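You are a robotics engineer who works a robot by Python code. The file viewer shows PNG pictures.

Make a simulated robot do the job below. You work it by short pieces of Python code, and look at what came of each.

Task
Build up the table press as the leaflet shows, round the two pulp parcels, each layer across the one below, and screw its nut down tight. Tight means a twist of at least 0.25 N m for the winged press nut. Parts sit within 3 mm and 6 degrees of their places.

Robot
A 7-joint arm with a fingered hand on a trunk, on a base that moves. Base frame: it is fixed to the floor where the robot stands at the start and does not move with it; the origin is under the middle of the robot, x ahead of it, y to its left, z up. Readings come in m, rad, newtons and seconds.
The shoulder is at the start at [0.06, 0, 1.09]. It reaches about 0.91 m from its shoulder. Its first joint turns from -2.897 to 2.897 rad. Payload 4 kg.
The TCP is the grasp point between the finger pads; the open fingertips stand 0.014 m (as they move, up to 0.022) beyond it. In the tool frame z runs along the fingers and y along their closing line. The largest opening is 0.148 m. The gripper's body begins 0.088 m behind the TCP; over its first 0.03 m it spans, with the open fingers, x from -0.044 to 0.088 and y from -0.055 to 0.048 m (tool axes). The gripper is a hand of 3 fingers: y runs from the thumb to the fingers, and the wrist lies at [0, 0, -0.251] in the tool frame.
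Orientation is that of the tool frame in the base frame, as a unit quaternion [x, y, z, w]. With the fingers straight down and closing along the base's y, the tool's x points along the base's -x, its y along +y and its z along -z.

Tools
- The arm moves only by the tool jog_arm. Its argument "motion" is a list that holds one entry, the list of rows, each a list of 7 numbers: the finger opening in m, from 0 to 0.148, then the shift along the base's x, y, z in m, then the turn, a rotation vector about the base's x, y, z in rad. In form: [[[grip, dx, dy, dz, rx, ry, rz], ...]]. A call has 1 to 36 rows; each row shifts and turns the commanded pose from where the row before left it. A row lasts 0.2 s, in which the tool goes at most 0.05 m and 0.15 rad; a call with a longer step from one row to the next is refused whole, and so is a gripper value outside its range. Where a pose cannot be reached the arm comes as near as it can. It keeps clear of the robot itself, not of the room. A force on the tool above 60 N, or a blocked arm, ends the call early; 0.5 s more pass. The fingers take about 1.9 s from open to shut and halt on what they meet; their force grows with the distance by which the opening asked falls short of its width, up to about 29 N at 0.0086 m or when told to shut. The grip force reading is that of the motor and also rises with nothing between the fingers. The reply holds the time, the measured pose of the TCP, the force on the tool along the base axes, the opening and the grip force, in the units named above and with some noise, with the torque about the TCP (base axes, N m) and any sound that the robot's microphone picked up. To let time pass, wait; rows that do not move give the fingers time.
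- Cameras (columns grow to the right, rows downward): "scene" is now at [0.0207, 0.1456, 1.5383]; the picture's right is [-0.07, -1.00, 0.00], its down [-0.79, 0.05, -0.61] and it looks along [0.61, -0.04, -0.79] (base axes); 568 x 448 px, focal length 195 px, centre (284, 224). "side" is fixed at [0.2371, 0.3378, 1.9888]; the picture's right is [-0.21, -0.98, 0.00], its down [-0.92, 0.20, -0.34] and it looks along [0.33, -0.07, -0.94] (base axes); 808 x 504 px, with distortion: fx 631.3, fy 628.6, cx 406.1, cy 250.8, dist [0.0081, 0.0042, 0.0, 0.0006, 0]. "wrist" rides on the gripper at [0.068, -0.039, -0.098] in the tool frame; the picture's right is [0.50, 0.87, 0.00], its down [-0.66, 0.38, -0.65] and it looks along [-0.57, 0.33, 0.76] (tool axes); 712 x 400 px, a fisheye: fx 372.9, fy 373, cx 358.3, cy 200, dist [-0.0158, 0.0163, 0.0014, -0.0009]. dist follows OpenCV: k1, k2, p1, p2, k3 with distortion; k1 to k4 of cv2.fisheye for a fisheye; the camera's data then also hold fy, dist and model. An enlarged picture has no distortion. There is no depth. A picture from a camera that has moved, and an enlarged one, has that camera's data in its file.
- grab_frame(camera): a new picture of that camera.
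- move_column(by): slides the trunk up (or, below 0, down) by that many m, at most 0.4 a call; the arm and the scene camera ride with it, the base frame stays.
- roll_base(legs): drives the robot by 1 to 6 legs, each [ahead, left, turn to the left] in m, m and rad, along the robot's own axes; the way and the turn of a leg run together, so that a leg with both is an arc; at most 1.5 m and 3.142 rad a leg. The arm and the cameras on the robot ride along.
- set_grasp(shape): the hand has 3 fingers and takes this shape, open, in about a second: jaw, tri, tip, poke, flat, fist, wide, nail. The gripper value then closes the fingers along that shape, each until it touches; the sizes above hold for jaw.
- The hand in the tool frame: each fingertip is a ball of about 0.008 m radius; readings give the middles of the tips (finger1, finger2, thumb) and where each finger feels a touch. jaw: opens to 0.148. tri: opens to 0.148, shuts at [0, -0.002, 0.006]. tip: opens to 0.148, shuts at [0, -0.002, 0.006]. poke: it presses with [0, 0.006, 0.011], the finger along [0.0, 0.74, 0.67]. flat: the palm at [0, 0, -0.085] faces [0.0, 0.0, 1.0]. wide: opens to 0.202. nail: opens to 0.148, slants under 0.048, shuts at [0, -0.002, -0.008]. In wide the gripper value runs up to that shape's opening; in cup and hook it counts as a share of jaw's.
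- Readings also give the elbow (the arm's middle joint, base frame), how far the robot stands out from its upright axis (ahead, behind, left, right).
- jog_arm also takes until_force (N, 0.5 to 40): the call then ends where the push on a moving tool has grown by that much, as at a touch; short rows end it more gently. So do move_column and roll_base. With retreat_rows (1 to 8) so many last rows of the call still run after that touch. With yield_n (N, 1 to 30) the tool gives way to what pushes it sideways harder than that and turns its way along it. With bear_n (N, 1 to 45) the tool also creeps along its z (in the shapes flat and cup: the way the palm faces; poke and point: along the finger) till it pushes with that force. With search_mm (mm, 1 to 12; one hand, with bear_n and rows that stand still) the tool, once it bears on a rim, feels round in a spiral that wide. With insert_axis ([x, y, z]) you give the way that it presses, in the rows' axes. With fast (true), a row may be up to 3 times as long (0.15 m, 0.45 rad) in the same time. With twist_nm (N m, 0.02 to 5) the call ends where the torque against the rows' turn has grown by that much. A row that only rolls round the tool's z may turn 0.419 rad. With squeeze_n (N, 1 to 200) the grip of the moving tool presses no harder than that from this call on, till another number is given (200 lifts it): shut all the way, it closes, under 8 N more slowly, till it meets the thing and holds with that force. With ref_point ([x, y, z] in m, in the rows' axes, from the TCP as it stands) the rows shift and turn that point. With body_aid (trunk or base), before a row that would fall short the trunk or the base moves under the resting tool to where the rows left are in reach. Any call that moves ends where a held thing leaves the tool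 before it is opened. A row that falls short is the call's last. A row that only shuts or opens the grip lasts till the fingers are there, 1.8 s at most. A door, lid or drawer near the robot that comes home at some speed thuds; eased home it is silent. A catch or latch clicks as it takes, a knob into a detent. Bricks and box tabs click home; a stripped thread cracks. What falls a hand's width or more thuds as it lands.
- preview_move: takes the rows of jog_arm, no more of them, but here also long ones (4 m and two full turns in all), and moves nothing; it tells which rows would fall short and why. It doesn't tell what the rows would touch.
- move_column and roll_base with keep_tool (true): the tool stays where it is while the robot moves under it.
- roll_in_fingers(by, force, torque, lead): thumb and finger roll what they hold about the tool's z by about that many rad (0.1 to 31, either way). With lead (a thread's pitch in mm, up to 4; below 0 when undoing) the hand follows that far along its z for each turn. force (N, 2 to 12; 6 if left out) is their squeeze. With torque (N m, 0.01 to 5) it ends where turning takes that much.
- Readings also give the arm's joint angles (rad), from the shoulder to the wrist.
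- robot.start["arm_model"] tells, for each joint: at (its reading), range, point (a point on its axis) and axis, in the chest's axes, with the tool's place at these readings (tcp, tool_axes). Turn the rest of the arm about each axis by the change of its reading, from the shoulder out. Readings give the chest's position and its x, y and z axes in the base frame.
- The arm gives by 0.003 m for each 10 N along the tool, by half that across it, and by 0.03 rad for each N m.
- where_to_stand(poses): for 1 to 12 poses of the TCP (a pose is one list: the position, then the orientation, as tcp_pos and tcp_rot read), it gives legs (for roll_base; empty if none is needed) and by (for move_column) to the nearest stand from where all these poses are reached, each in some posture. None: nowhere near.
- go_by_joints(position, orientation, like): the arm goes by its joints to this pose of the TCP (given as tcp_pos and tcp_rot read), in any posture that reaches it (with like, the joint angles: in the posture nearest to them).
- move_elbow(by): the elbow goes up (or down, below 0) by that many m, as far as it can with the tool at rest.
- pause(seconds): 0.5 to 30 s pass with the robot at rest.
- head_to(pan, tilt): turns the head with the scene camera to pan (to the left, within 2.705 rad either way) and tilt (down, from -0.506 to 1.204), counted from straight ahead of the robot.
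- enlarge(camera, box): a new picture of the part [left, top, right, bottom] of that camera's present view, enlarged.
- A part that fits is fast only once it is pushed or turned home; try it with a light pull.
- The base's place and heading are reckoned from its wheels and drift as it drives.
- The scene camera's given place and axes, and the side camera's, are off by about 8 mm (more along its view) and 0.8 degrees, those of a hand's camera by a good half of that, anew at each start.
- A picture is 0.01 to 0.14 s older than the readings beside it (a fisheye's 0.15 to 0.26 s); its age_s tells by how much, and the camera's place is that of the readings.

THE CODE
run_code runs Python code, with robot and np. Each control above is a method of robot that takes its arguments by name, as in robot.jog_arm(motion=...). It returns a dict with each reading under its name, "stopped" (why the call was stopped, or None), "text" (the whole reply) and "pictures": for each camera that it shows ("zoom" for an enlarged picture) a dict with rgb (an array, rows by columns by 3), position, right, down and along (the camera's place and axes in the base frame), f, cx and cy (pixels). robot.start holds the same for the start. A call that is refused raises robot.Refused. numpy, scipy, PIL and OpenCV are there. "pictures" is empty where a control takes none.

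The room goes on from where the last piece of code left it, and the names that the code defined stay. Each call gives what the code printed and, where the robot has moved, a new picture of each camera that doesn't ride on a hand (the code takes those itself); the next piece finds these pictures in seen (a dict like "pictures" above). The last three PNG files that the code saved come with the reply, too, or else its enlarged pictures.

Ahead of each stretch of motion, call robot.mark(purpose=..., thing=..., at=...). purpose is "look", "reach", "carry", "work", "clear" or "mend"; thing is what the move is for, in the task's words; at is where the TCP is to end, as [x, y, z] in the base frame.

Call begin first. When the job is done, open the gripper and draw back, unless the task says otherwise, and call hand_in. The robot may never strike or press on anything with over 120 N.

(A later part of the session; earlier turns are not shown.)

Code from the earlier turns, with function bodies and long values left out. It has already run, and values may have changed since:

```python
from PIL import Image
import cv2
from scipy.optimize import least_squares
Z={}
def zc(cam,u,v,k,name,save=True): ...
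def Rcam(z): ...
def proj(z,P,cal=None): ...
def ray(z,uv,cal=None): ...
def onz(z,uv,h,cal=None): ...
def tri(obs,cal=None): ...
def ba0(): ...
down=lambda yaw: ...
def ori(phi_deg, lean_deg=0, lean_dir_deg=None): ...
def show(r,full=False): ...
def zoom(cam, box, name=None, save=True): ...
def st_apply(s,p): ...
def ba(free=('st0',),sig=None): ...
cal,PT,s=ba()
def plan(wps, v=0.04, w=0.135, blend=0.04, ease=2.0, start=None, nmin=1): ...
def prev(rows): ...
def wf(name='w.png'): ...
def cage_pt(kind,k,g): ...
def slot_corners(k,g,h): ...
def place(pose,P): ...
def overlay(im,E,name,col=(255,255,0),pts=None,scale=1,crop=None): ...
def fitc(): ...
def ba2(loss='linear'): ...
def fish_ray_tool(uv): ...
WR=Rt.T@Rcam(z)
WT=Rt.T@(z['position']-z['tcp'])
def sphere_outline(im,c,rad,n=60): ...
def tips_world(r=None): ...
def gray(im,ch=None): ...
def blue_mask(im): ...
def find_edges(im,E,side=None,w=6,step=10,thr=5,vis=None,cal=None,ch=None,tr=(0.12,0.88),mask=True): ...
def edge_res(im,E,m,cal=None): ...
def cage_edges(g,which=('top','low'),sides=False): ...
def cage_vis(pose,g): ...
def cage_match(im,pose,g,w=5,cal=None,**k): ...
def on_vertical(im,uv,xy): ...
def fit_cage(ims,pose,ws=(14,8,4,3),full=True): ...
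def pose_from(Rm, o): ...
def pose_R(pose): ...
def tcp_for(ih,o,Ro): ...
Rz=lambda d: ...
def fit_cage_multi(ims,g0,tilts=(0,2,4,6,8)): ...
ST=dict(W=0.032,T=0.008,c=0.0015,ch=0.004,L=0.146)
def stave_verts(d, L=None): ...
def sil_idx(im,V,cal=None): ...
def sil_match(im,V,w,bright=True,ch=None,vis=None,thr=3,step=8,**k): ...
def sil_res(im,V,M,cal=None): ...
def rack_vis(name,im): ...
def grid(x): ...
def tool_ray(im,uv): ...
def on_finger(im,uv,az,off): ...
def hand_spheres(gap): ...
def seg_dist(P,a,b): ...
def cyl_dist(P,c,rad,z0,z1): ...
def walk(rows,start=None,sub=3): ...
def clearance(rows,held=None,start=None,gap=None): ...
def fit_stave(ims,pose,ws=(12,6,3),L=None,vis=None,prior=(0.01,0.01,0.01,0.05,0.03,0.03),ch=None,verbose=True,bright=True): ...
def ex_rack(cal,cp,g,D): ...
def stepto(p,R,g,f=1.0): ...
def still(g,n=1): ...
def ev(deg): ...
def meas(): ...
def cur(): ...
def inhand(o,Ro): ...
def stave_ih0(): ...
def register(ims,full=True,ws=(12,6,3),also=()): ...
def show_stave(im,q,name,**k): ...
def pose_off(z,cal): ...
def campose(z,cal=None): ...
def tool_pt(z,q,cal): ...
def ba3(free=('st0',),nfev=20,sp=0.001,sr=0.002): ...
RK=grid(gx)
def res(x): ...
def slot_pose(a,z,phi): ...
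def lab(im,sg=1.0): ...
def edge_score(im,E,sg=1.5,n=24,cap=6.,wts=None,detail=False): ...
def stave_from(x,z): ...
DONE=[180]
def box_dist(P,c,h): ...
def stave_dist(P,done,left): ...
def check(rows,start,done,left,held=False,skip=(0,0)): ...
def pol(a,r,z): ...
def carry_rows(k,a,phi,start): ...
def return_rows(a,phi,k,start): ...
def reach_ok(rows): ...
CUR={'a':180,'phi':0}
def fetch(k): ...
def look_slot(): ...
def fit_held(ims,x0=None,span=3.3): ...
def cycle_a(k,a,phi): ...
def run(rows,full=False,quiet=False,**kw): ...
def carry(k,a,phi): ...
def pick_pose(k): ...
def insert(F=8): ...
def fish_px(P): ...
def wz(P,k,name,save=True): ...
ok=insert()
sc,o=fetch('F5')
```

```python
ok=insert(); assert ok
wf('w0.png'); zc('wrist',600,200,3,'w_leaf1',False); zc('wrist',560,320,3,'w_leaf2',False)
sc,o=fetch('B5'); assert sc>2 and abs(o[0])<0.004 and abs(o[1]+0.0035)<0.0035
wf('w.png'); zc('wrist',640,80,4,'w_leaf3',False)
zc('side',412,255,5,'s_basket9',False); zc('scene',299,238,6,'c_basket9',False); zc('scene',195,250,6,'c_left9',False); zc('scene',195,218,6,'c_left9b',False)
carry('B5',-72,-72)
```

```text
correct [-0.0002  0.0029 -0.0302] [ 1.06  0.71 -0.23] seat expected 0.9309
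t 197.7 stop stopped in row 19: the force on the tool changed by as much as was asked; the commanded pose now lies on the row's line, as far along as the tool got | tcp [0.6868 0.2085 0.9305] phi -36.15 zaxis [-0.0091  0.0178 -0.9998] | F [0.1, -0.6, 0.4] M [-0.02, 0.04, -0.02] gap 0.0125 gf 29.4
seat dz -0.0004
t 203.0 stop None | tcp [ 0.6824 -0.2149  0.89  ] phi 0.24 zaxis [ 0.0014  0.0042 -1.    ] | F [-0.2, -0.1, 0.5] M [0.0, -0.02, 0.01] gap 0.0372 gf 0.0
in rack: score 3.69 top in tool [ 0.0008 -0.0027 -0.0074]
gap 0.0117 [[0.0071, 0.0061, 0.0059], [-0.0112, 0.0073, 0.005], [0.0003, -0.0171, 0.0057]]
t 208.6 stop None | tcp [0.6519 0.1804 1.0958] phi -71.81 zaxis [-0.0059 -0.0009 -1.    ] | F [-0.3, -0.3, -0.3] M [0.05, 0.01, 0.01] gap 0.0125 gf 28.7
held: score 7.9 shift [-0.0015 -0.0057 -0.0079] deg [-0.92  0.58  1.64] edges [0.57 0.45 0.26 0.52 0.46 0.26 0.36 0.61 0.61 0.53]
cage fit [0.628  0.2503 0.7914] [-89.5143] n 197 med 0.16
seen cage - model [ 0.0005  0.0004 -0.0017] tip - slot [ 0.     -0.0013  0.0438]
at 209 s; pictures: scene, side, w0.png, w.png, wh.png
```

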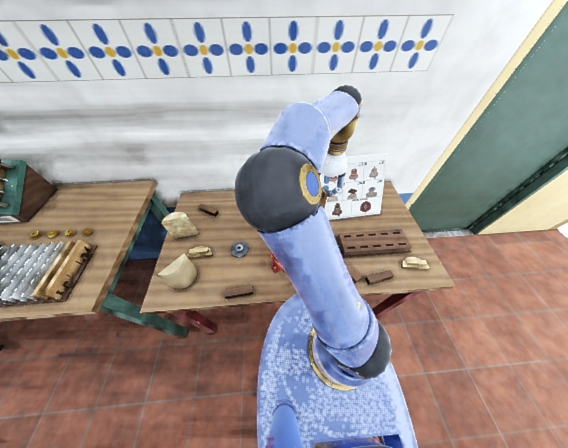

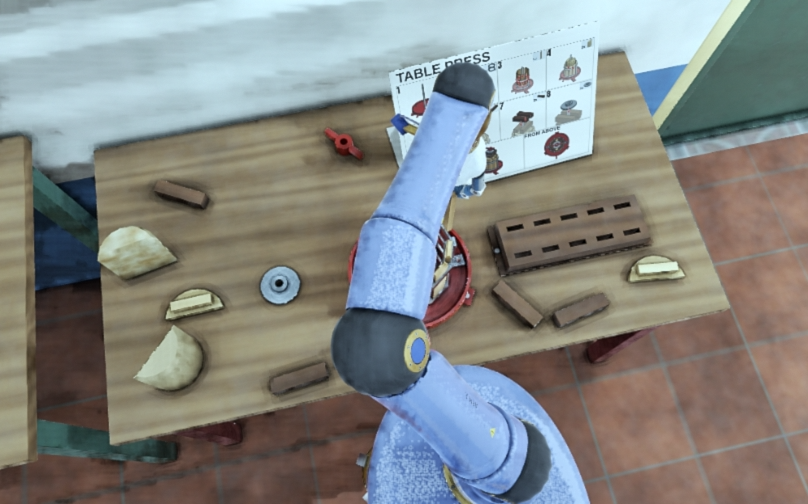

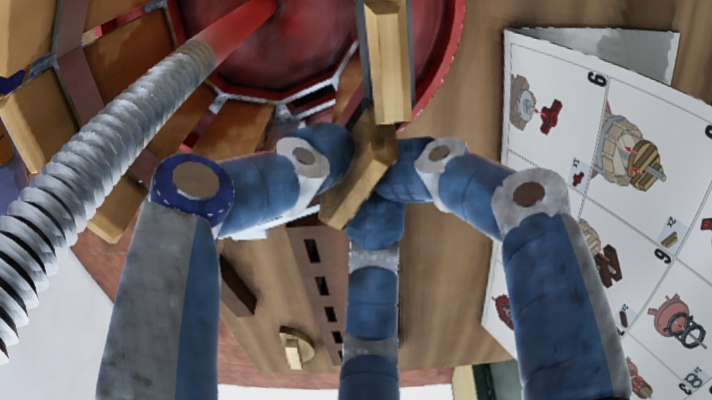

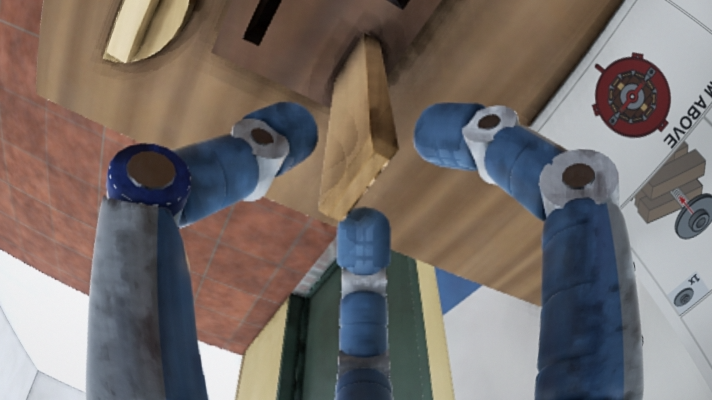

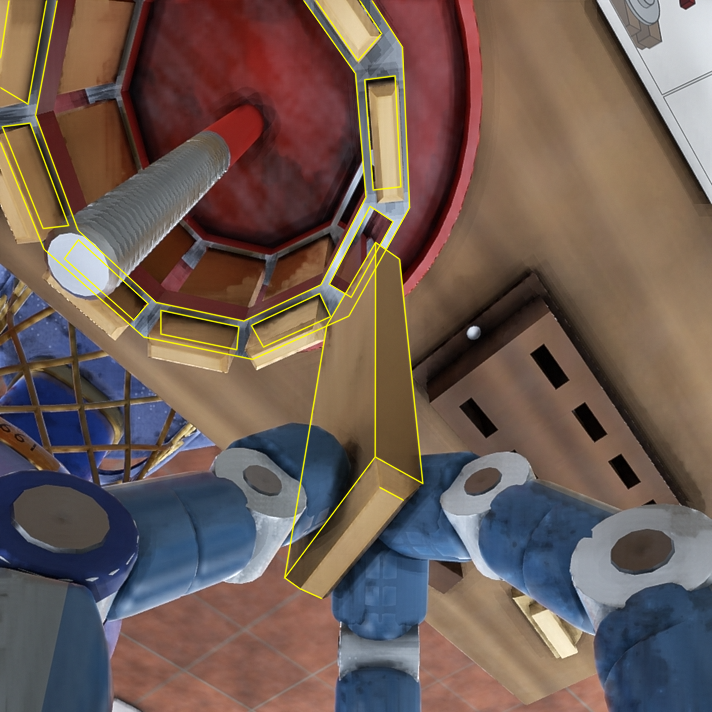

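```python
ok=insert(); print(ok,DONE)
Image.fromarray(Z['w_leaf3']['rgb']).save('l3.png'); Image.fromarray(Z['w_leaf1']['rgb']).save('l1.png')
```

```text
correct [ 0.0027 -0.0002 -0.0319] [0.7  0.76 1.93] seat expected 0.9328
t 216.3 stop stopped in row 20: the force on the tool changed by as much as was asked; the commanded pose now lies on the row's line, as far along as the tool got | tcp [0.6534 0.1795 0.9312] phi -69.97 zaxis [-0.0126  0.014  -0.9998] | F [0.2, 0.2, 2.5] M [-0.01, -0.03, 0.03] gap 0.0129 gf 28.9
seat dz -0.0016
True [180, -108, 108, 144, -144, 72, 36, 0, -36, -72]
at 216 s; pictures: scene, side, wi.png, l3.png, l1.png
```

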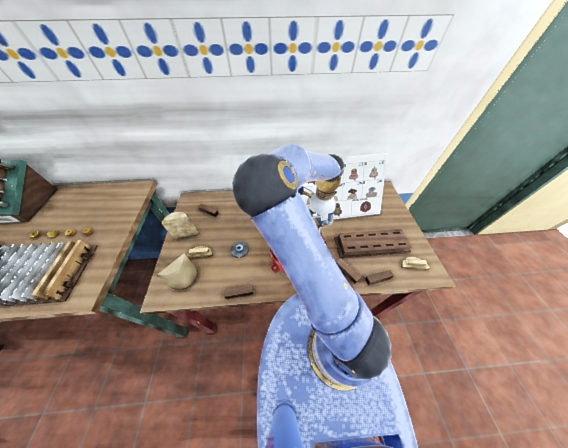

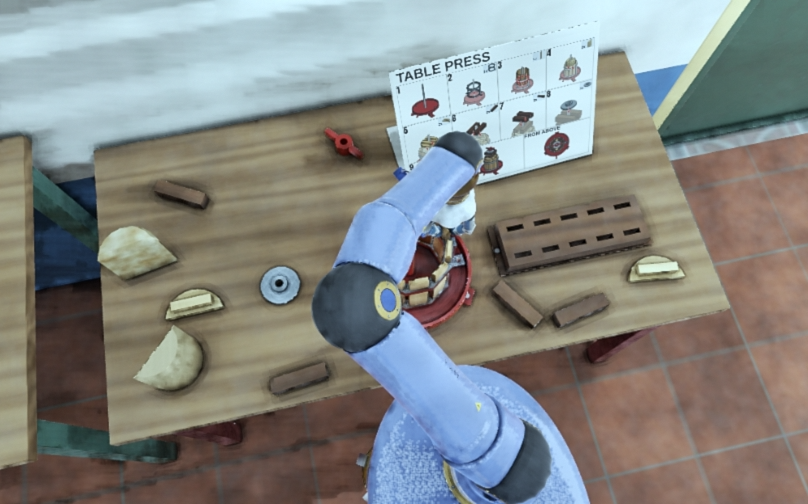

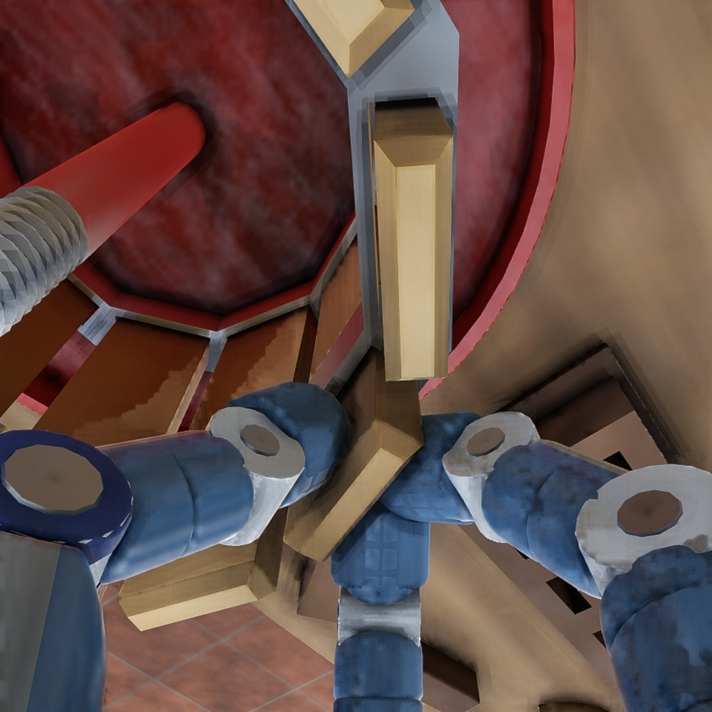

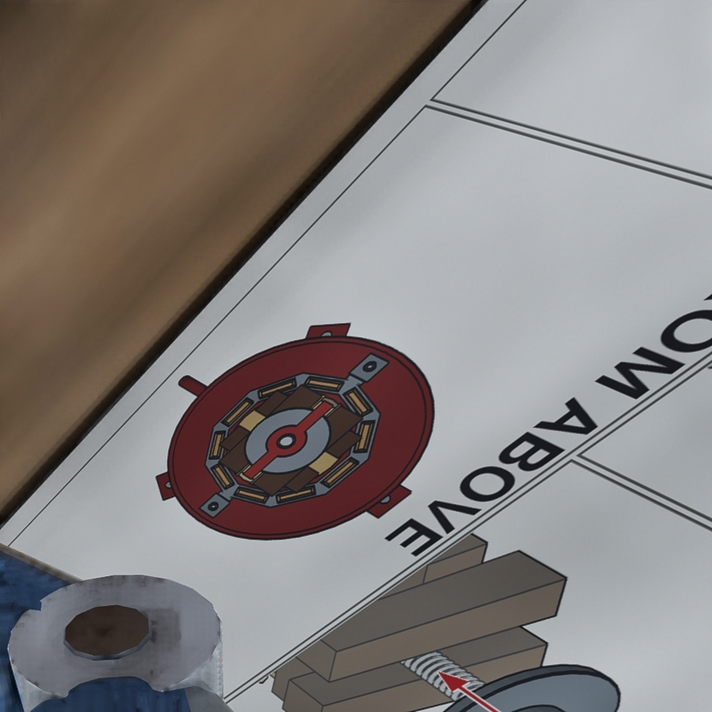

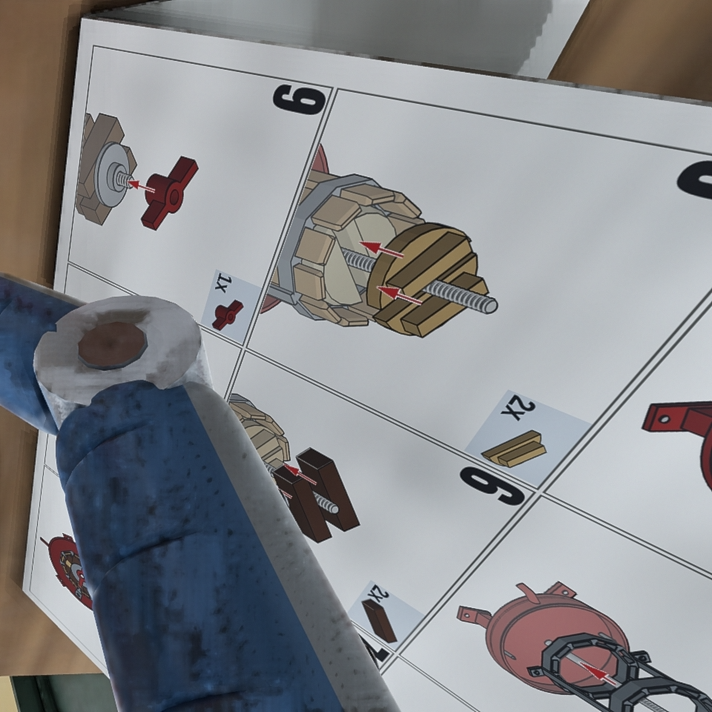

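```python
zc('side',555,130,6,'s_leaf'); zc('side',555,72,6,'s_leaf2')
```

```text
at 216 s; pictures: s_leaf.png, s_leaf2.png
```

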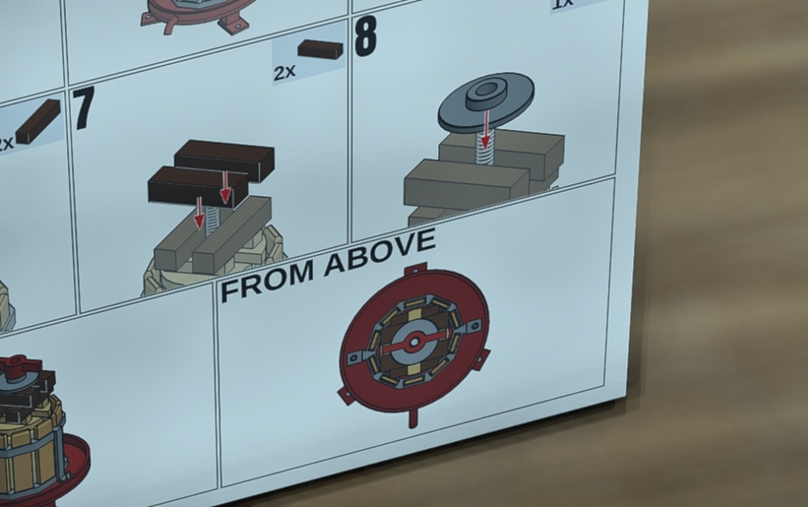

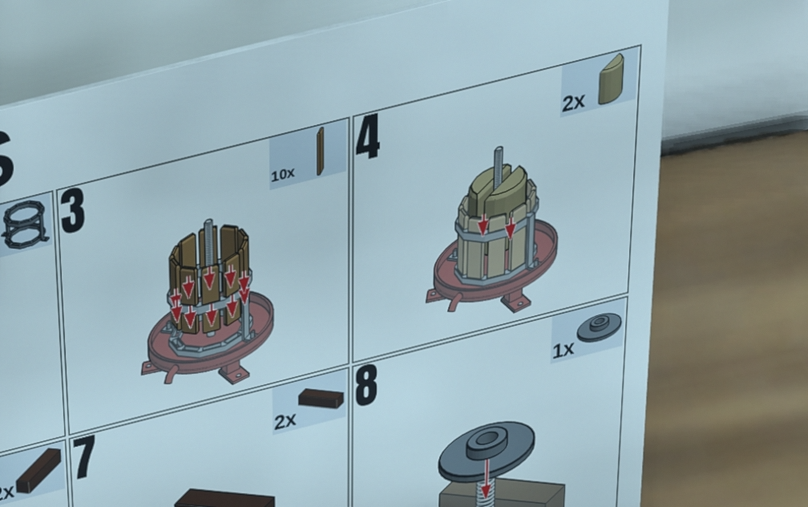

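```python
LP=[((287,440),(414,341)),((426,106),(221,487)),((580,455),(352,242)),((566,577),(405,178)),((369,366),(354,357)),((214,506),(475,326))]
PP=[]
for a,b in LP: P,e=tri([('w_leaf3',a),('s_leaf',b)]); PP.append(P); print(P,e)
PP=np.array(PP); c0=PP.mean(0); nrm=np.linalg.svd(PP-c0)[2][2]; nrm*=-np.sign(nrm[0]); print(nrm)
def onplane(im,uv):
    t,d=ray(im,uv); return t+d*((c0-t)@nrm)/(d@nrm)
def rect(im,cen,ex,size,res):
    ex=ex/np.linalg.norm(ex); ey=np.cross(ex,nrm); ey*=-np.sign(ey[2]); w,h=int(size[0]/res),int(size[1]/res)
    u,v=np.meshgrid((np.arange(w)+.5-w/2)*res,(np.arange(h)+.5-h/2)*res); U=proj(im,cen+u[...,None]*ex+v[...,None]*ey)-0.5
    return cv2.remap(np.ascontiguousarray(Z[im]['rgb']),U[...,0].astype(np.float32),U[...,1].astype(np.float32),cv2.INTER_CUBIC)
a,b=onplane('w_leaf3',(369,366)),onplane('w_leaf3',(214,506)); sc_=np.linalg.norm(a-b)/0.1978
I=rect('w_leaf3',onplane('w_leaf3',(287,440)),b-a,(0.22*sc_,0.18*sc_),0.0002*sc_)
I=np.clip((I/255.)**0.7*300,0,255).astype(np.uint8)
for k in range(-100,101,10):
    cv2.line(I,(550+5*k,0),(550+5*k,14),(255,255,0),1); cv2.line(I,(0,450+5*k),(14,450+5*k),(255,255,0),1)
Image.fromarray(I).save('above.png')
Image.fromarray(rect('w_leaf1',onplane('w_leaf1',(390,270)),b-a,(0.11,0.10),0.00014)).save('p5.png')
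Image.fromarray(rect('s_leaf',onplane('s_leaf',(280,150)),b-a,(0.24,0.11),0.0002)).save('p78.png')
```

```text
[ 0.8432 -0.1211  0.7903] [0.0003 0.0003]
[ 0.8187 -0.0486  0.7546] [0.0008 0.0008]
[ 0.864  -0.0948  0.8323] [0.0003 0.0003]
[ 0.8763 -0.1144  0.8483] [0. 0.]
[ 0.8418 -0.0984  0.7898] [0.0003 0.0003]
[ 0.8441 -0.1442  0.7911] [0.0004 0.0004]
[-0.869  -0.0471  0.4926]
at 216 s; pictures: above.png, p5.png, p78.png
```

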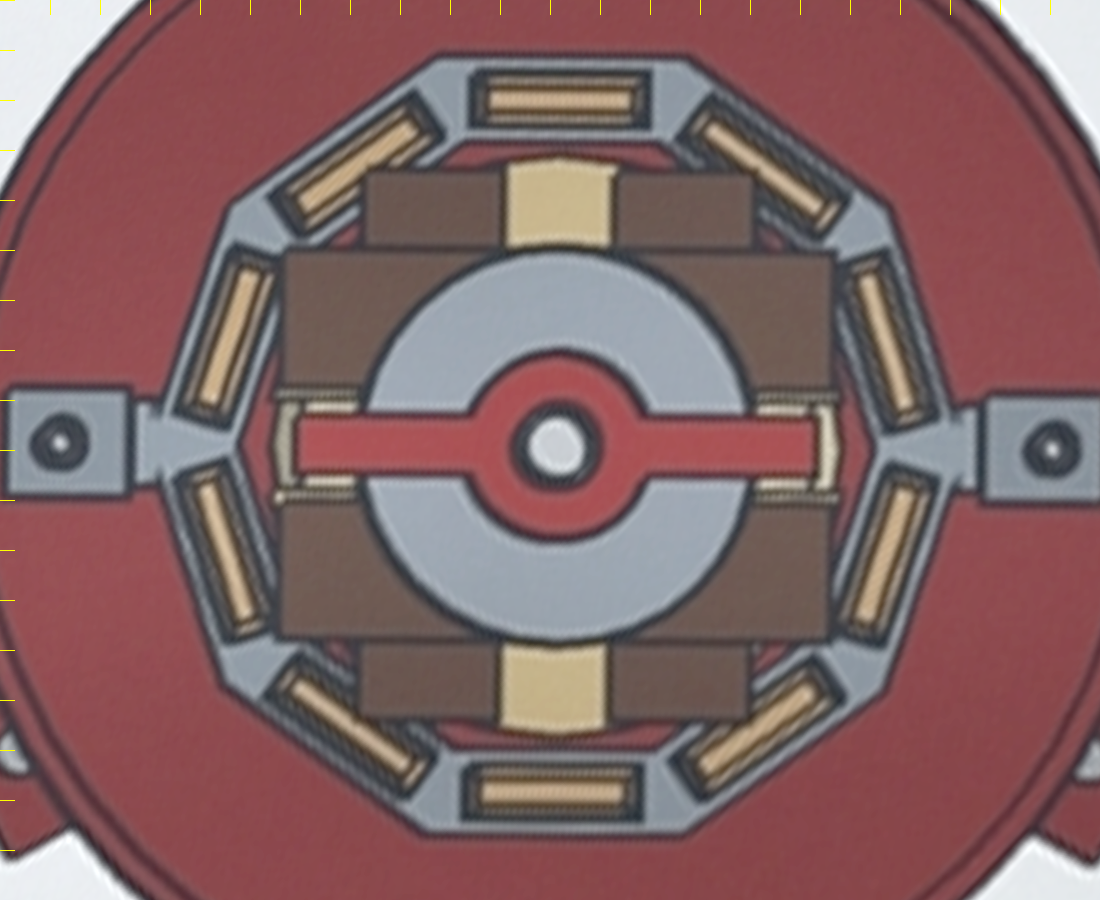

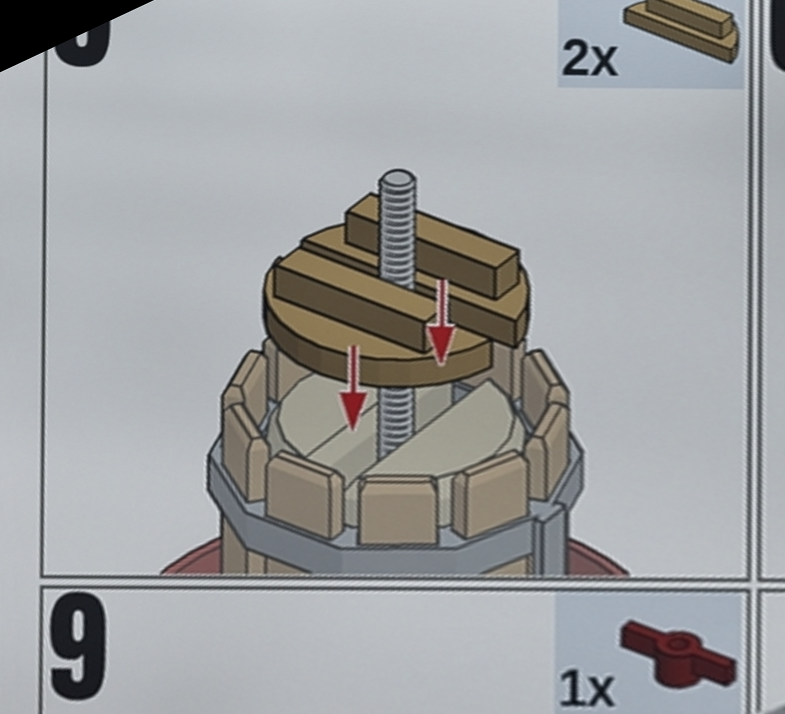

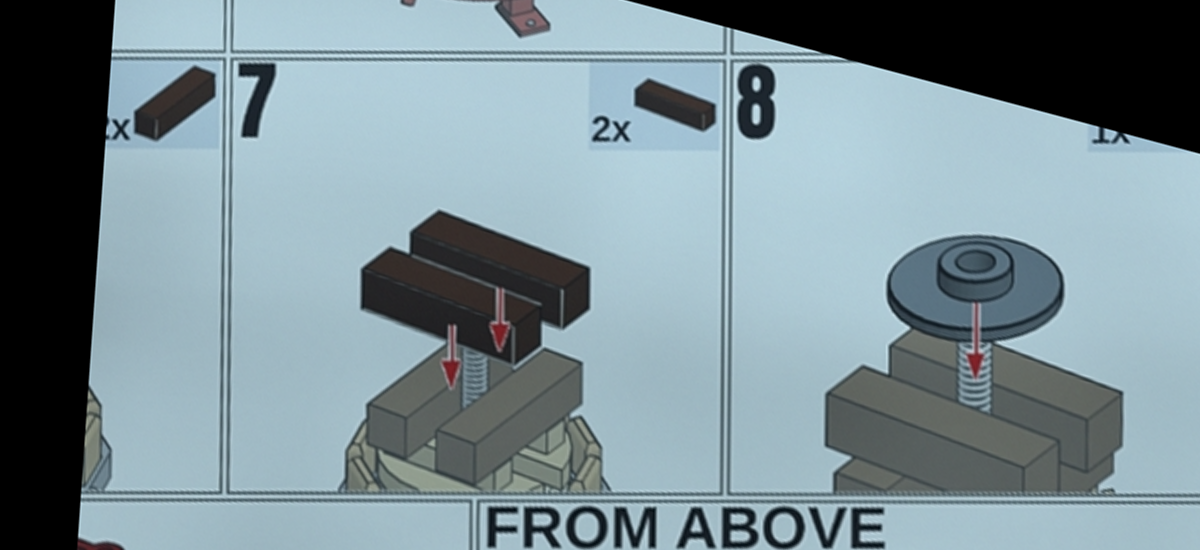

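```python
zc('side',138,255,6,'s_p1'); zc('side',170,358,6,'s_p2'); zc('scene',185,248,6,'c_p12')
```

```text
at 216 s; pictures: s_p1.png, s_p2.png, c_p12.png
```

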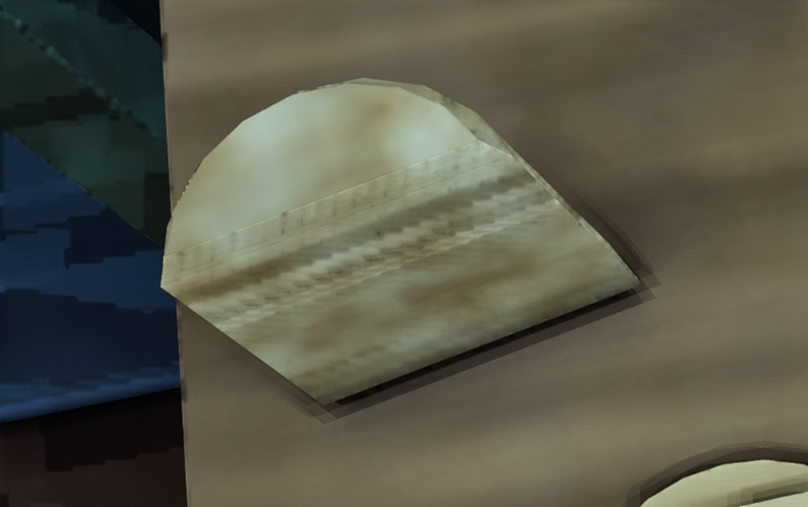

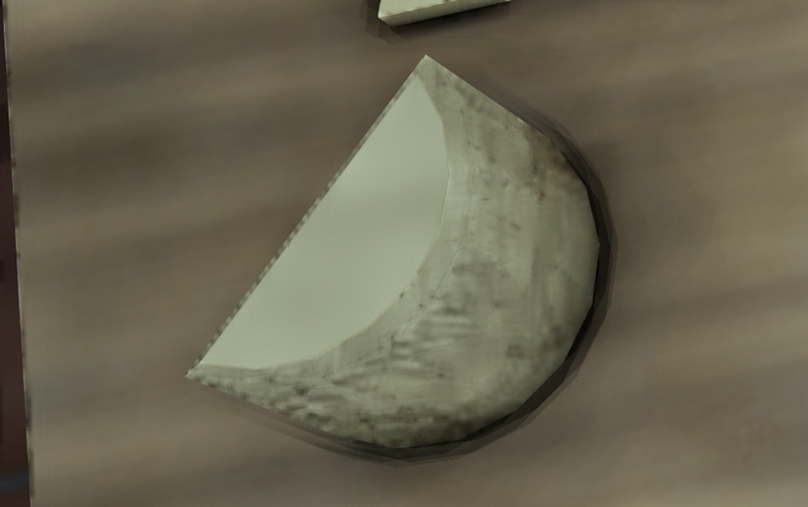

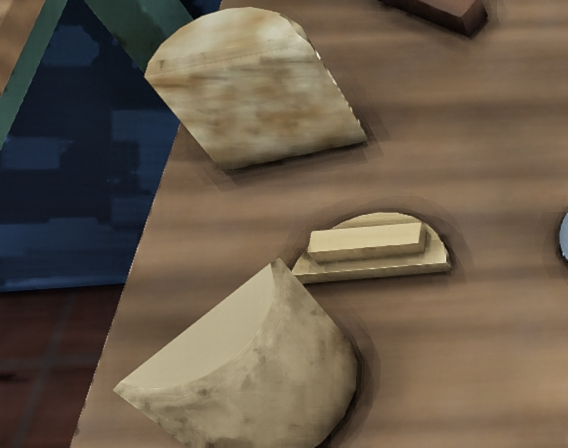

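```python
ZT=0.7425
PA=dict(R=0.056,d=0.0105,H=0.135,c=0.004,ch=0.008)
def seg_ring(R,d,n=12):
    a=np.arccos(d/R); t=np.linspace(-a,a,n+1); return np.c_[R*np.cos(t),R*np.sin(t)]
def parcel_verts(g):
    V=[]
    for z,k in ((0,g['c']),(g['ch'],0),(g['H']-g['ch'],0),(g['H'],g['c'])):
        r=seg_ring(g['R']-k,g['d']+k); V.append(np.c_[r,np.full(len(r),z)])
    return np.concatenate(V)
def corner_init(a,b,side):
    m=(a+b)/2; t=(b-a)[:2]/np.linalg.norm((b-a)[:2]); n=np.array([-t[1],t[0]]); n*=np.sign(n@side)
    return np.r_[m[:2]-n*PA['d'],ZT,np.arctan2(n[1],n[0])]
a=tri([('s_p1',(161,287)),('c_p12',(145,76))])[0]; b=onz('s_p1',(518,158),a[2]); print(a,b,np.linalg.norm(a-b)); PP1=corner_init(a,b,np.array([1,0]))
a=tri([('s_p2',(186,376)),('c_p12',(114,390))])[0]; b=tri([('s_p2',(427,55)),('c_p12',(281,260))])[0]; print(a,b,np.linalg.norm(a-b)); PP2=corner_init(a,b,np.array([0,-1]))
pim={'1':['s_p1','c_p12','c_left','c_left9b'],'2':['s_p2','c_p12','c_left','c_left9']}; pk_=list(PA)
x=np.r_[PP1[[0,1,3]],PP2[[0,1,3]],[PA[k] for k in pk_]]
def unp(x): return {'1':np.r_[x[0:2],ZT,x[2]],'2':np.r_[x[3:5],ZT,x[5]]},dict(zip(pk_,x[6:]))
for w in (14,8,4,3):
    P_,g=unp(x); M={(k,im):sil_match(im,place(P_[k],parcel_verts(g)),w if im[0]=='s' else max(2.5,w/2),thr=2,step=6,mask=False) for k in pim for im in pim[k]}
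    def res(x):
        P_,g=unp(x); V=parcel_verts(g); return np.concatenate([sil_res(im,place(P_[k],V),m) for (k,im),m in M.items()]+[(x[6:]-[0.056,0.0105,0.135,0.004,0.008])/0.003])
    s=least_squares(res,x,loss='cauchy',f_scale=max(.7,w/4),x_scale=0.001); x=s.x
P_,g=unp(x); PA.update({k:float(v) for k,v in g.items()}); OBJ={'p1':P_['1'],'p2':P_['2']}; print(PA,OBJ,np.median(np.abs(s.fun)))
def rings(V,n): return [np.r_[V[i:i+n],V[i:i+1]] for i in range(0,len(V),n)]
overlay('s_p1',rings(place(OBJ['p1'],parcel_verts(PA)),13),'o1.png',col=(255,0,0)); overlay('s_p2',rings(place(OBJ['p2'],parcel_verts(PA)),13),'o2.png',col=(255,0,0))
overlay('c_p12',rings(place(OBJ['p2'],parcel_verts(PA)),13)+rings(place(OBJ['p1'],parcel_verts(PA)),13),'o3.png',col=(255,0,0),scale=1.6)
```

```text
[0.7477 0.8233 0.8717] [0.7672 0.7111 0.8717] 0.11385087920017756
[0.5116 0.7725 0.8708] [0.5942 0.6966 0.8664] 0.11226575943259644
{'R': 0.057011966722730206, 'd': 0.009165323951275148, 'H': 0.13586678698751034, 'c': 0.004365261063693695, 'ch': 0.00725591099683333} {'p1': array([0.7489, 0.7668, 0.7425, 0.1836]), 'p2': array([ 0.5586,  0.7408,  0.7425, -2.3307])} 0.20992569925244353
at 216 s; pictures: o1.png, o2.png, o3.png
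```

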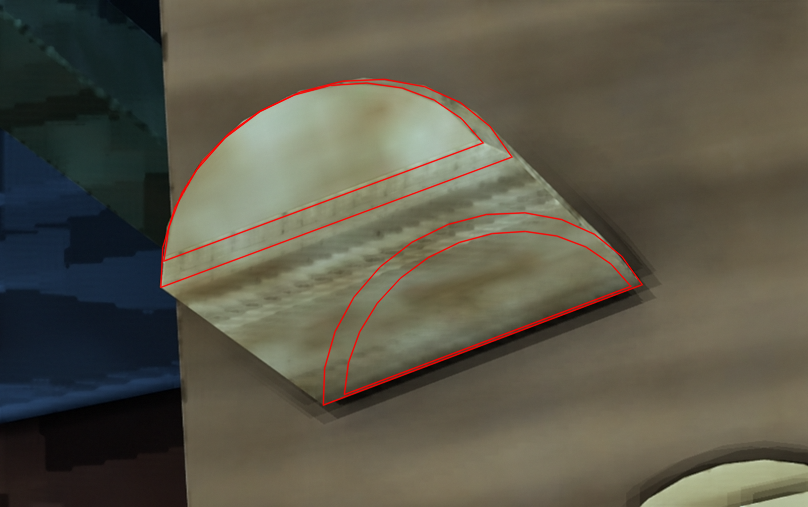

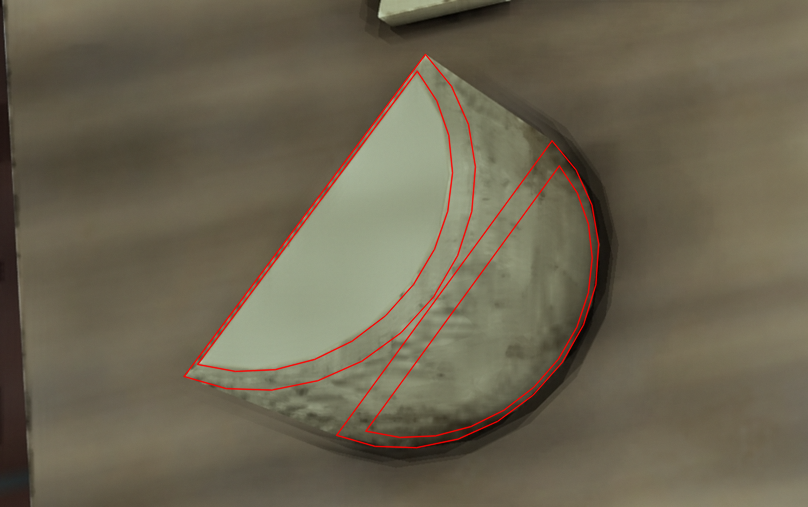

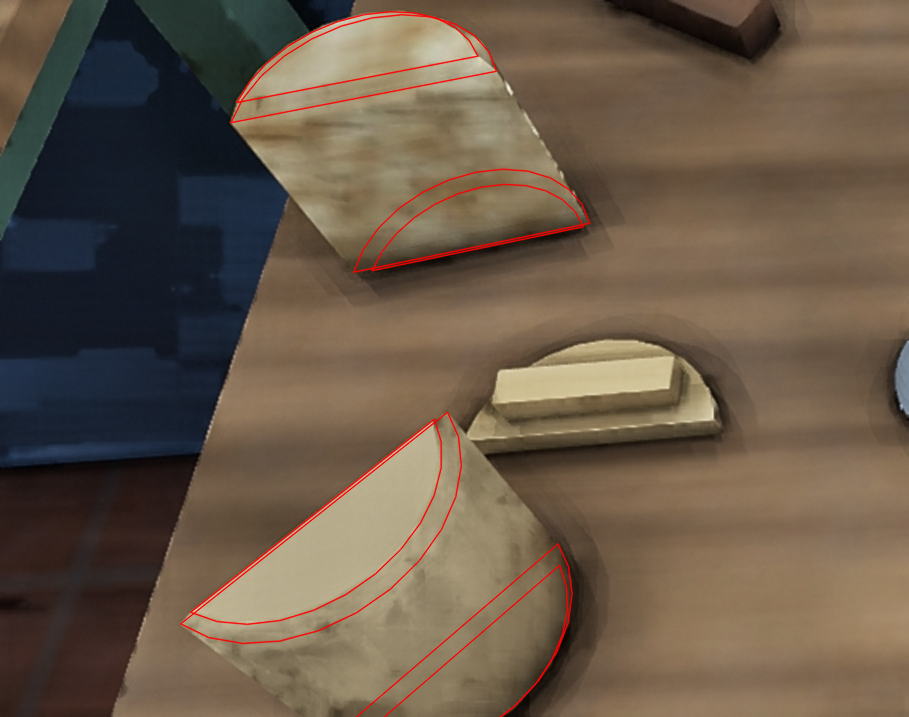

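```python
wf('w.png'); zc('side',192,303,6,'s_b1'); zc('side',180,195,6,'s_bA')
```

```text
at 216 s; pictures: w.png, s_b1.png, s_bA.png
```

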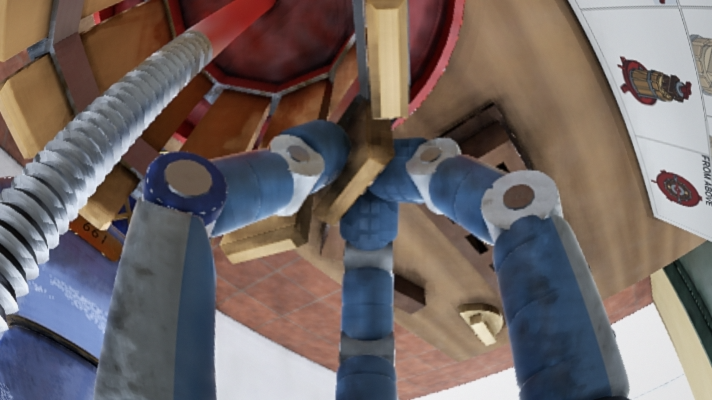

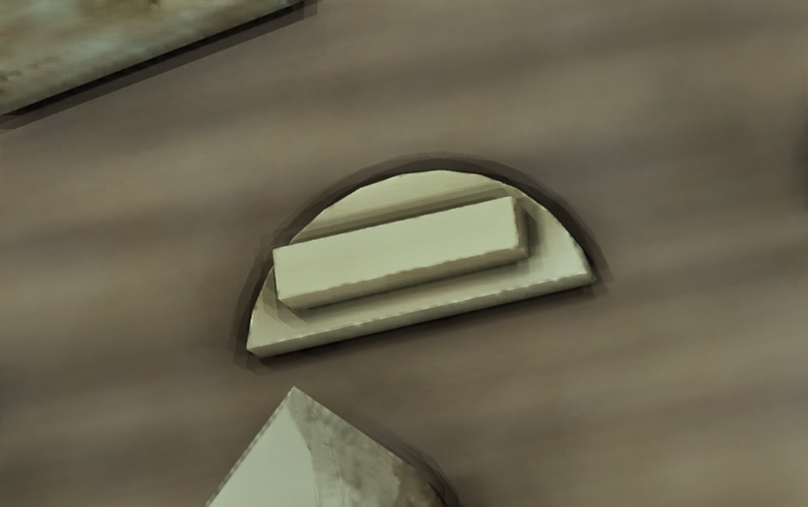

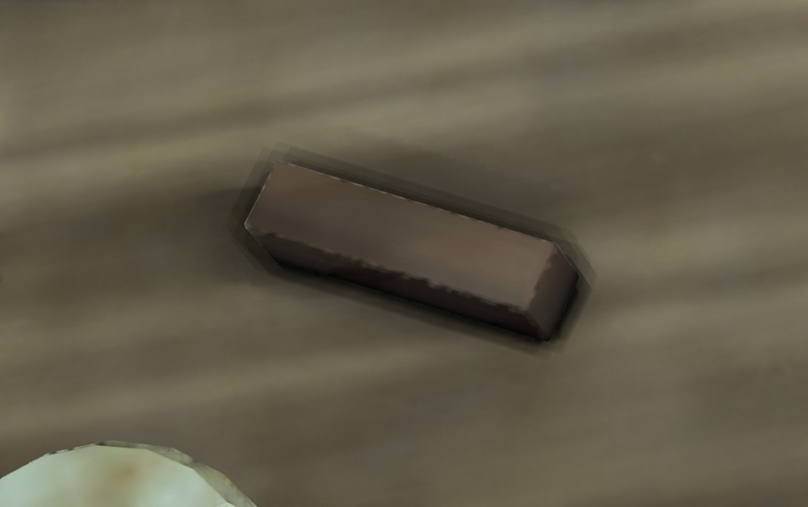

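```python
zc('side',300,378,6,'s_bB'); zc('side',550,305,5.5,'s_bCD'); zc('side',343,145,6,'s_nut')
zc('side',280,286,6,'s_plate',False); zc('scene',238,272,6,'c_mid',False); zc('scene',380,268,6,'c_rightb',False); zc('scene',240,205,6,'c_back',False)
```

```text
at 216 s; pictures: s_bB.png, s_bCD.png, s_nut.png
```

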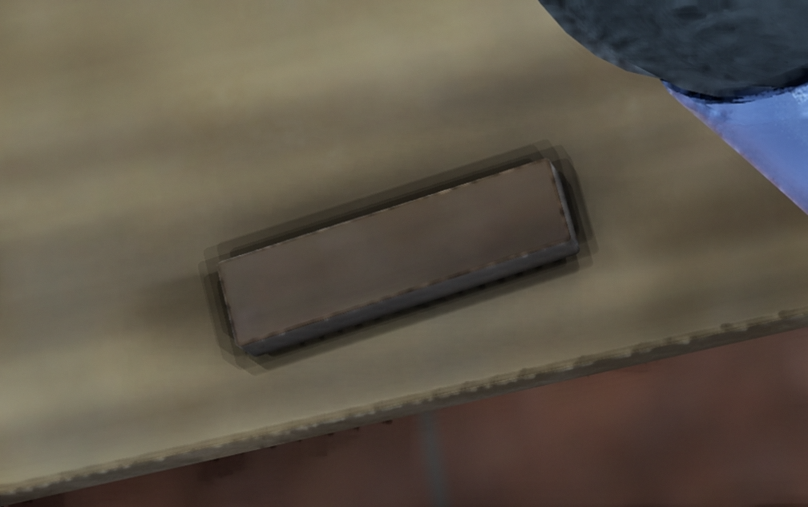

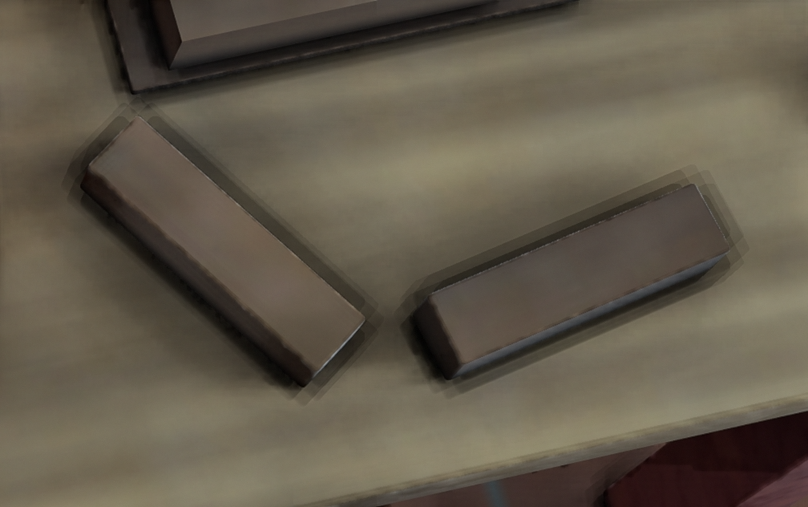

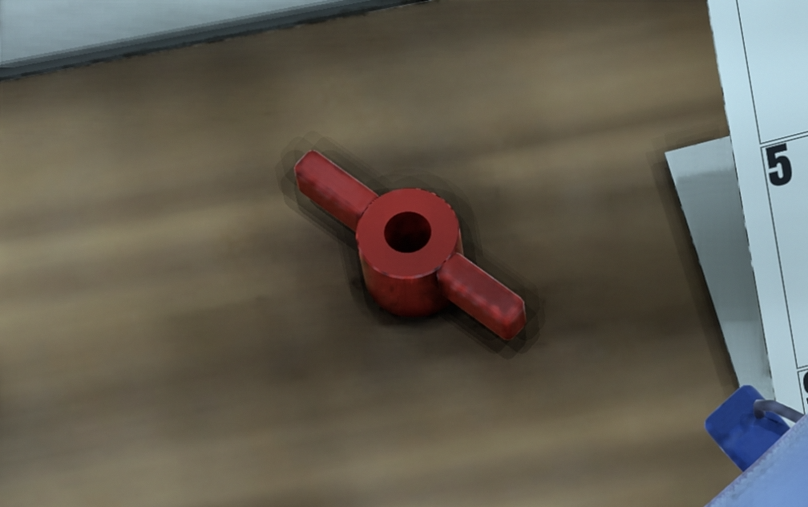

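```python
Image.fromarray(np.hstack([Z['c_mid']['rgb'],Z['c_rightb']['rgb']])).save('a.png')
Image.fromarray(np.hstack([Z['w_nut0']['rgb'],Z['w_nut1']['rgb']])).save('b.png')
Image.fromarray(Z['s_plate']['rgb']).save('c.png')
```

```text
at 216 s; pictures: a.png, b.png, c.png
```

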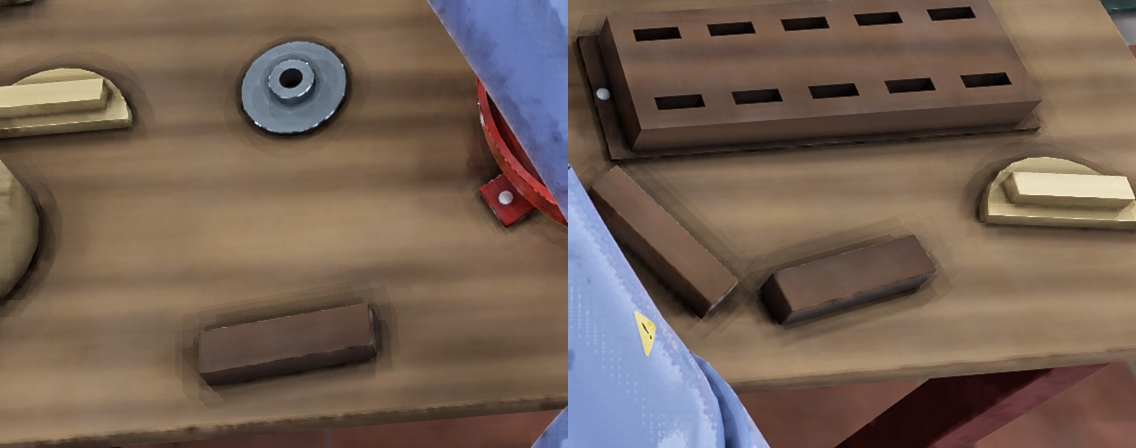

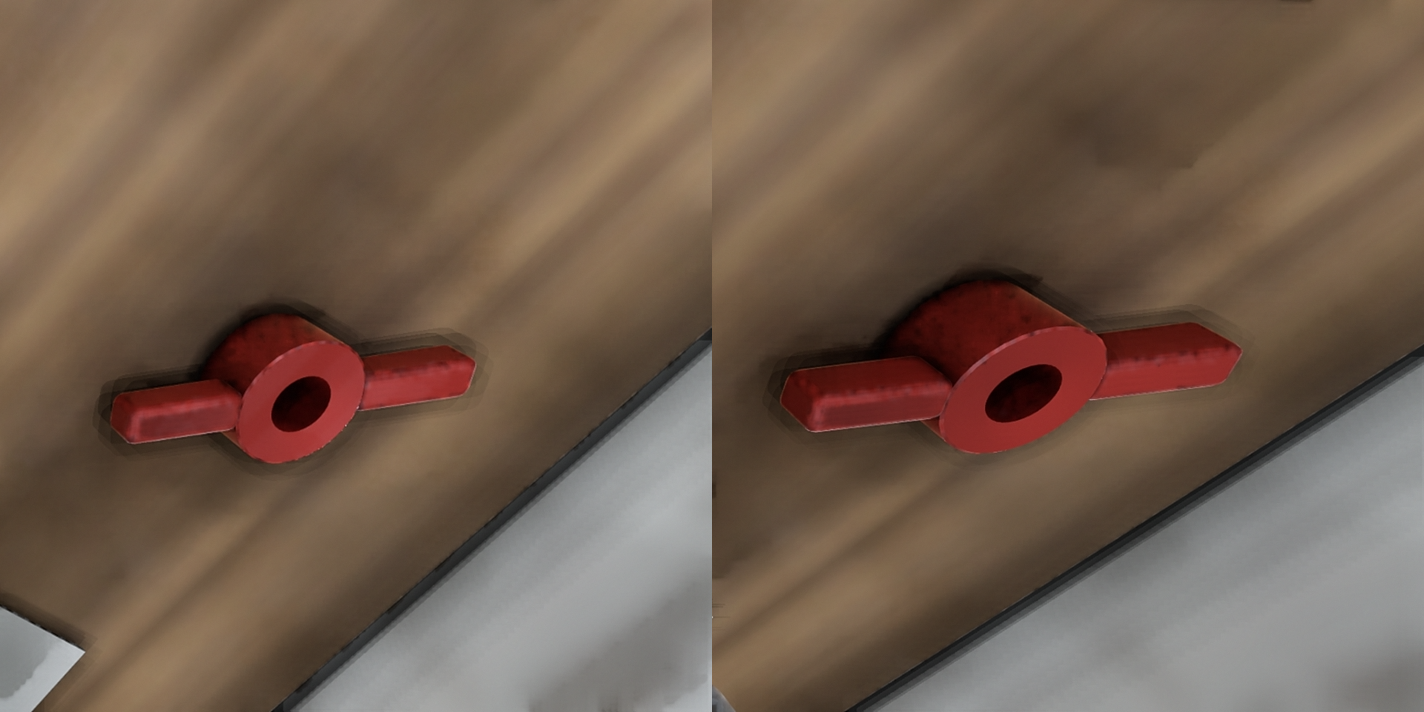

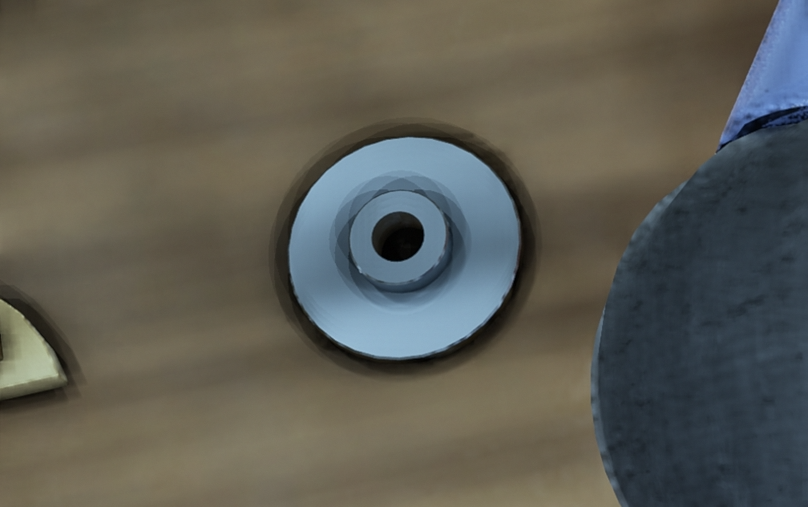

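```python
BD=dict(R=0.058,d=0.009,t=0.012,c0=0.021,c1=0.039,cl=0.04,h=0.028)
def board_pts(g):
    w=np.sqrt(g['R']**2-g['d']**2)
    return {'nl':[g['c0'],g['cl'],g['h']],'fl':[g['c1'],g['cl'],g['h']],'fr':[g['c1'],-g['cl'],g['h']],'nr':[g['c0'],-g['cl'],g['h']],'bnl':[g['c0'],g['cl'],g['t']],'bnr':[g['c0'],-g['cl'],g['t']],
            'pl':[g['d'],w,g['t']],'pr':[g['d'],-w,g['t']],'ql':[g['d'],w,0],'qr':[g['d'],-w,0]}
def board_lines(g):
    r=seg_ring(g['R'],g['d']); L=[np.c_[np.r_[r,r[:1]],np.full(14,z)] for z in (0,g['t'])]
    c=np.array([[g['c0'],g['cl']],[g['c1'],g['cl']],[g['c1'],-g['cl']],[g['c0'],-g['cl']],[g['c0'],g['cl']]])
    return L+[np.c_[c,np.full(5,z)] for z in (g['t'],g['h'])]
BO={'b1':[('s_b1',dict(nl=(278,299),fl=(273,250),fr=(512,197),nr=(518,246),bnl=(293,309),bnr=(528,256),pl=(247,347),pr=(588,272),ql=(258,358),qr=(595,283))),('c_p12',dict(nl=(308,250),fl=(311,231),fr=(421,222),nr=(420,241),pr=(447,263),qr=(451,271)))],
'b2':[('s_b2',dict(fl=(321,235),nl=(331,285),nr=(562,265),fr=(551,216),bnl=(319,296),pl=(272,329),pr=(599,300),ql=(263,339))),('w_blk',dict(fr=(35,221),nr=(45,187),nl=(215,295),fl=(205,330),pr=(27,136),pl=(266,298)))]}
bk=['R','t','c0','c1','cl','h']
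def res(x):
    g=dict(BD); g.update(zip(bk,x[7:])); P=board_pts(g); o=[]
    for i,k in enumerate(BO):
        for im,d in BO[k]: o+=[proj(im,place([x[3*i],x[3*i+1],x[6],x[3*i+2]],P[n]))-uv for n,uv in d.items()]
    return np.concatenate(o)
s=least_squares(res,np.r_[0.635,0.69,0,0.515,-0.24,0.15,ZT,[BD[k] for k in bk]],loss='soft_l1',x_scale=.001); x=s.x; BD.update(zip(bk,map(float,x[7:])))
OBJ['b1']=np.r_[x[0:2],x[6],x[2]]; OBJ['b2']=np.r_[x[3:5],x[6],x[5]]; print(BD,OBJ,np.abs(s.fun).mean())
BK=dict(L=0.110,W=0.028,H=0.028)
def block_verts(g): return np.array([[sx*g['L']/2,sy*g['W']/2,z] for z in (g['H'],0) for sx,sy in((1,1),(-1,1),(-1,-1),(1,-1))])
BE=np.array([(0,1),(1,2),(2,3),(3,0),(4,5),(5,6),(6,7),(7,4),(0,4),(1,5),(2,6),(3,7)])
KO={'A':('s_bA',[(245,225),(528,310),(556,243),(274,161)],{5:(546,341),6:(579,277)}),'B':('s_bB',[(239,347),(571,240),(548,157),(219,264)],{4:(249,357),5:(578,251)}),
'C':('s_bCD',[(88,170),(311,373),(364,319),(140,117)],{4:(82,187),5:(305,386)}),'D':('s_bCD',[(463,364),(730,250),(696,184),(428,295)],{4:(449,379),7:(414,312)})}
for k,(im,top,bot) in KO.items():
    P=np.array([onz(im,uv,ZT+0.028) for uv in top]); u=P[0]-P[1]+P[3]-P[2]
    def res(x):
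        V=place(np.r_[x[:2],ZT,x[2]],block_verts(dict(L=x[3],W=x[4],H=x[5]))); return np.concatenate([proj(im,V[i])-uv for i,uv in list(enumerate(top))+list(bot.items())])
    s=least_squares(res,np.r_[P.mean(0)[:2],np.arctan2(u[1],u[0]),0.11,0.028,0.028],x_scale=.001); OBJ[k]=np.r_[s.x[:2],ZT,s.x[2]]; print(k,s.x[:2],np.degrees(s.x[2]).round(1),s.x[3:],np.abs(s.fun).mean().round(1))
n0=tri([('s_nut',(408,232)),('w_nut0',(301,404)),('w_nut1',(311,394))]); print('nut',n0)
for nm,a,b in (('hub',(356,232),(459,232)),('hole',(384,232),(431,232)),('wings',(304,157),(517,313))): print(nm,np.linalg.norm(onz('s_nut',a,n0[0][2])-onz('s_nut',b,n0[0][2])))
print('wing ends',tri([('s_nut',(304,158)),('w_nut1',(524,368))]),tri([('s_nut',(517,312)),('w_nut1',(105,414))]))
p0=tri([('s_plate',(398,236)),('c_mid',(291,77))]); print('plate',p0)
for nm,a,b,h in (('disc',(289,248),(521,248),ZT+.006),('hub',(350,237),(446,237),p0[0][2]),('hole',(372,236),(424,236),p0[0][2])): print(nm,np.linalg.norm(onz('s_plate',a,h)-onz('s_plate',b,h)))
overlay('s_b1',[place(OBJ['b1'],l) for l in board_lines(BD)],'o1.png',col=(255,0,0))
```

```text
{'R': 0.05764785328985082, 'd': 0.009, 't': 0.012318898066293967, 'c0': 0.018723834223603218, 'c1': 0.03607042823233327, 'cl': 0.039811169657109395, 'h': 0.026578330540408816} {'p1': array([0.7489, 0.7668, 0.7425, 0.1836]), 'p2': array([ 0.5586,  0.7408,  0.7425, -2.3307]), 'b1': array([0.638 , 0.69  , 0.7423, 0.0162]), 'b2': array([ 0.5083, -0.2434,  0.7423, -0.1256])} 0.955895037508103
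A [0.9148 0.6901] 60.2 [0.1092 0.0266 0.0266] 1.0
B [0.4713 0.5046] 95.7 [0.1097 0.028  0.0191] 0.7
C [0.5249 0.0517] 33.1 [0.1084 0.0286 0.0192] 0.8
D [ 0.4861 -0.0699] 100.3 [0.1093 0.0272 0.0235] 0.4
nut (array([0.9607, 0.3261, 0.7698]), array([0.0003, 0.0012, 0.0009]))
hub 0.03773007646955259
hole 0.017216636834795525
wings 0.10330192418969843
wing ends (array([0.9995, 0.3575, 0.7701]), array([0.0002, 0.0002])) (array([0.92  , 0.2933, 0.7694]), array([0.0003, 0.0003]))
plate (array([0.6691, 0.5131, 0.7627]), array([0.0001, 0.0001]))
disc 0.07932004548243976
hub 0.03248161685647384
hole 0.01759589277886786
at 216 s; pictures: o1.png
```

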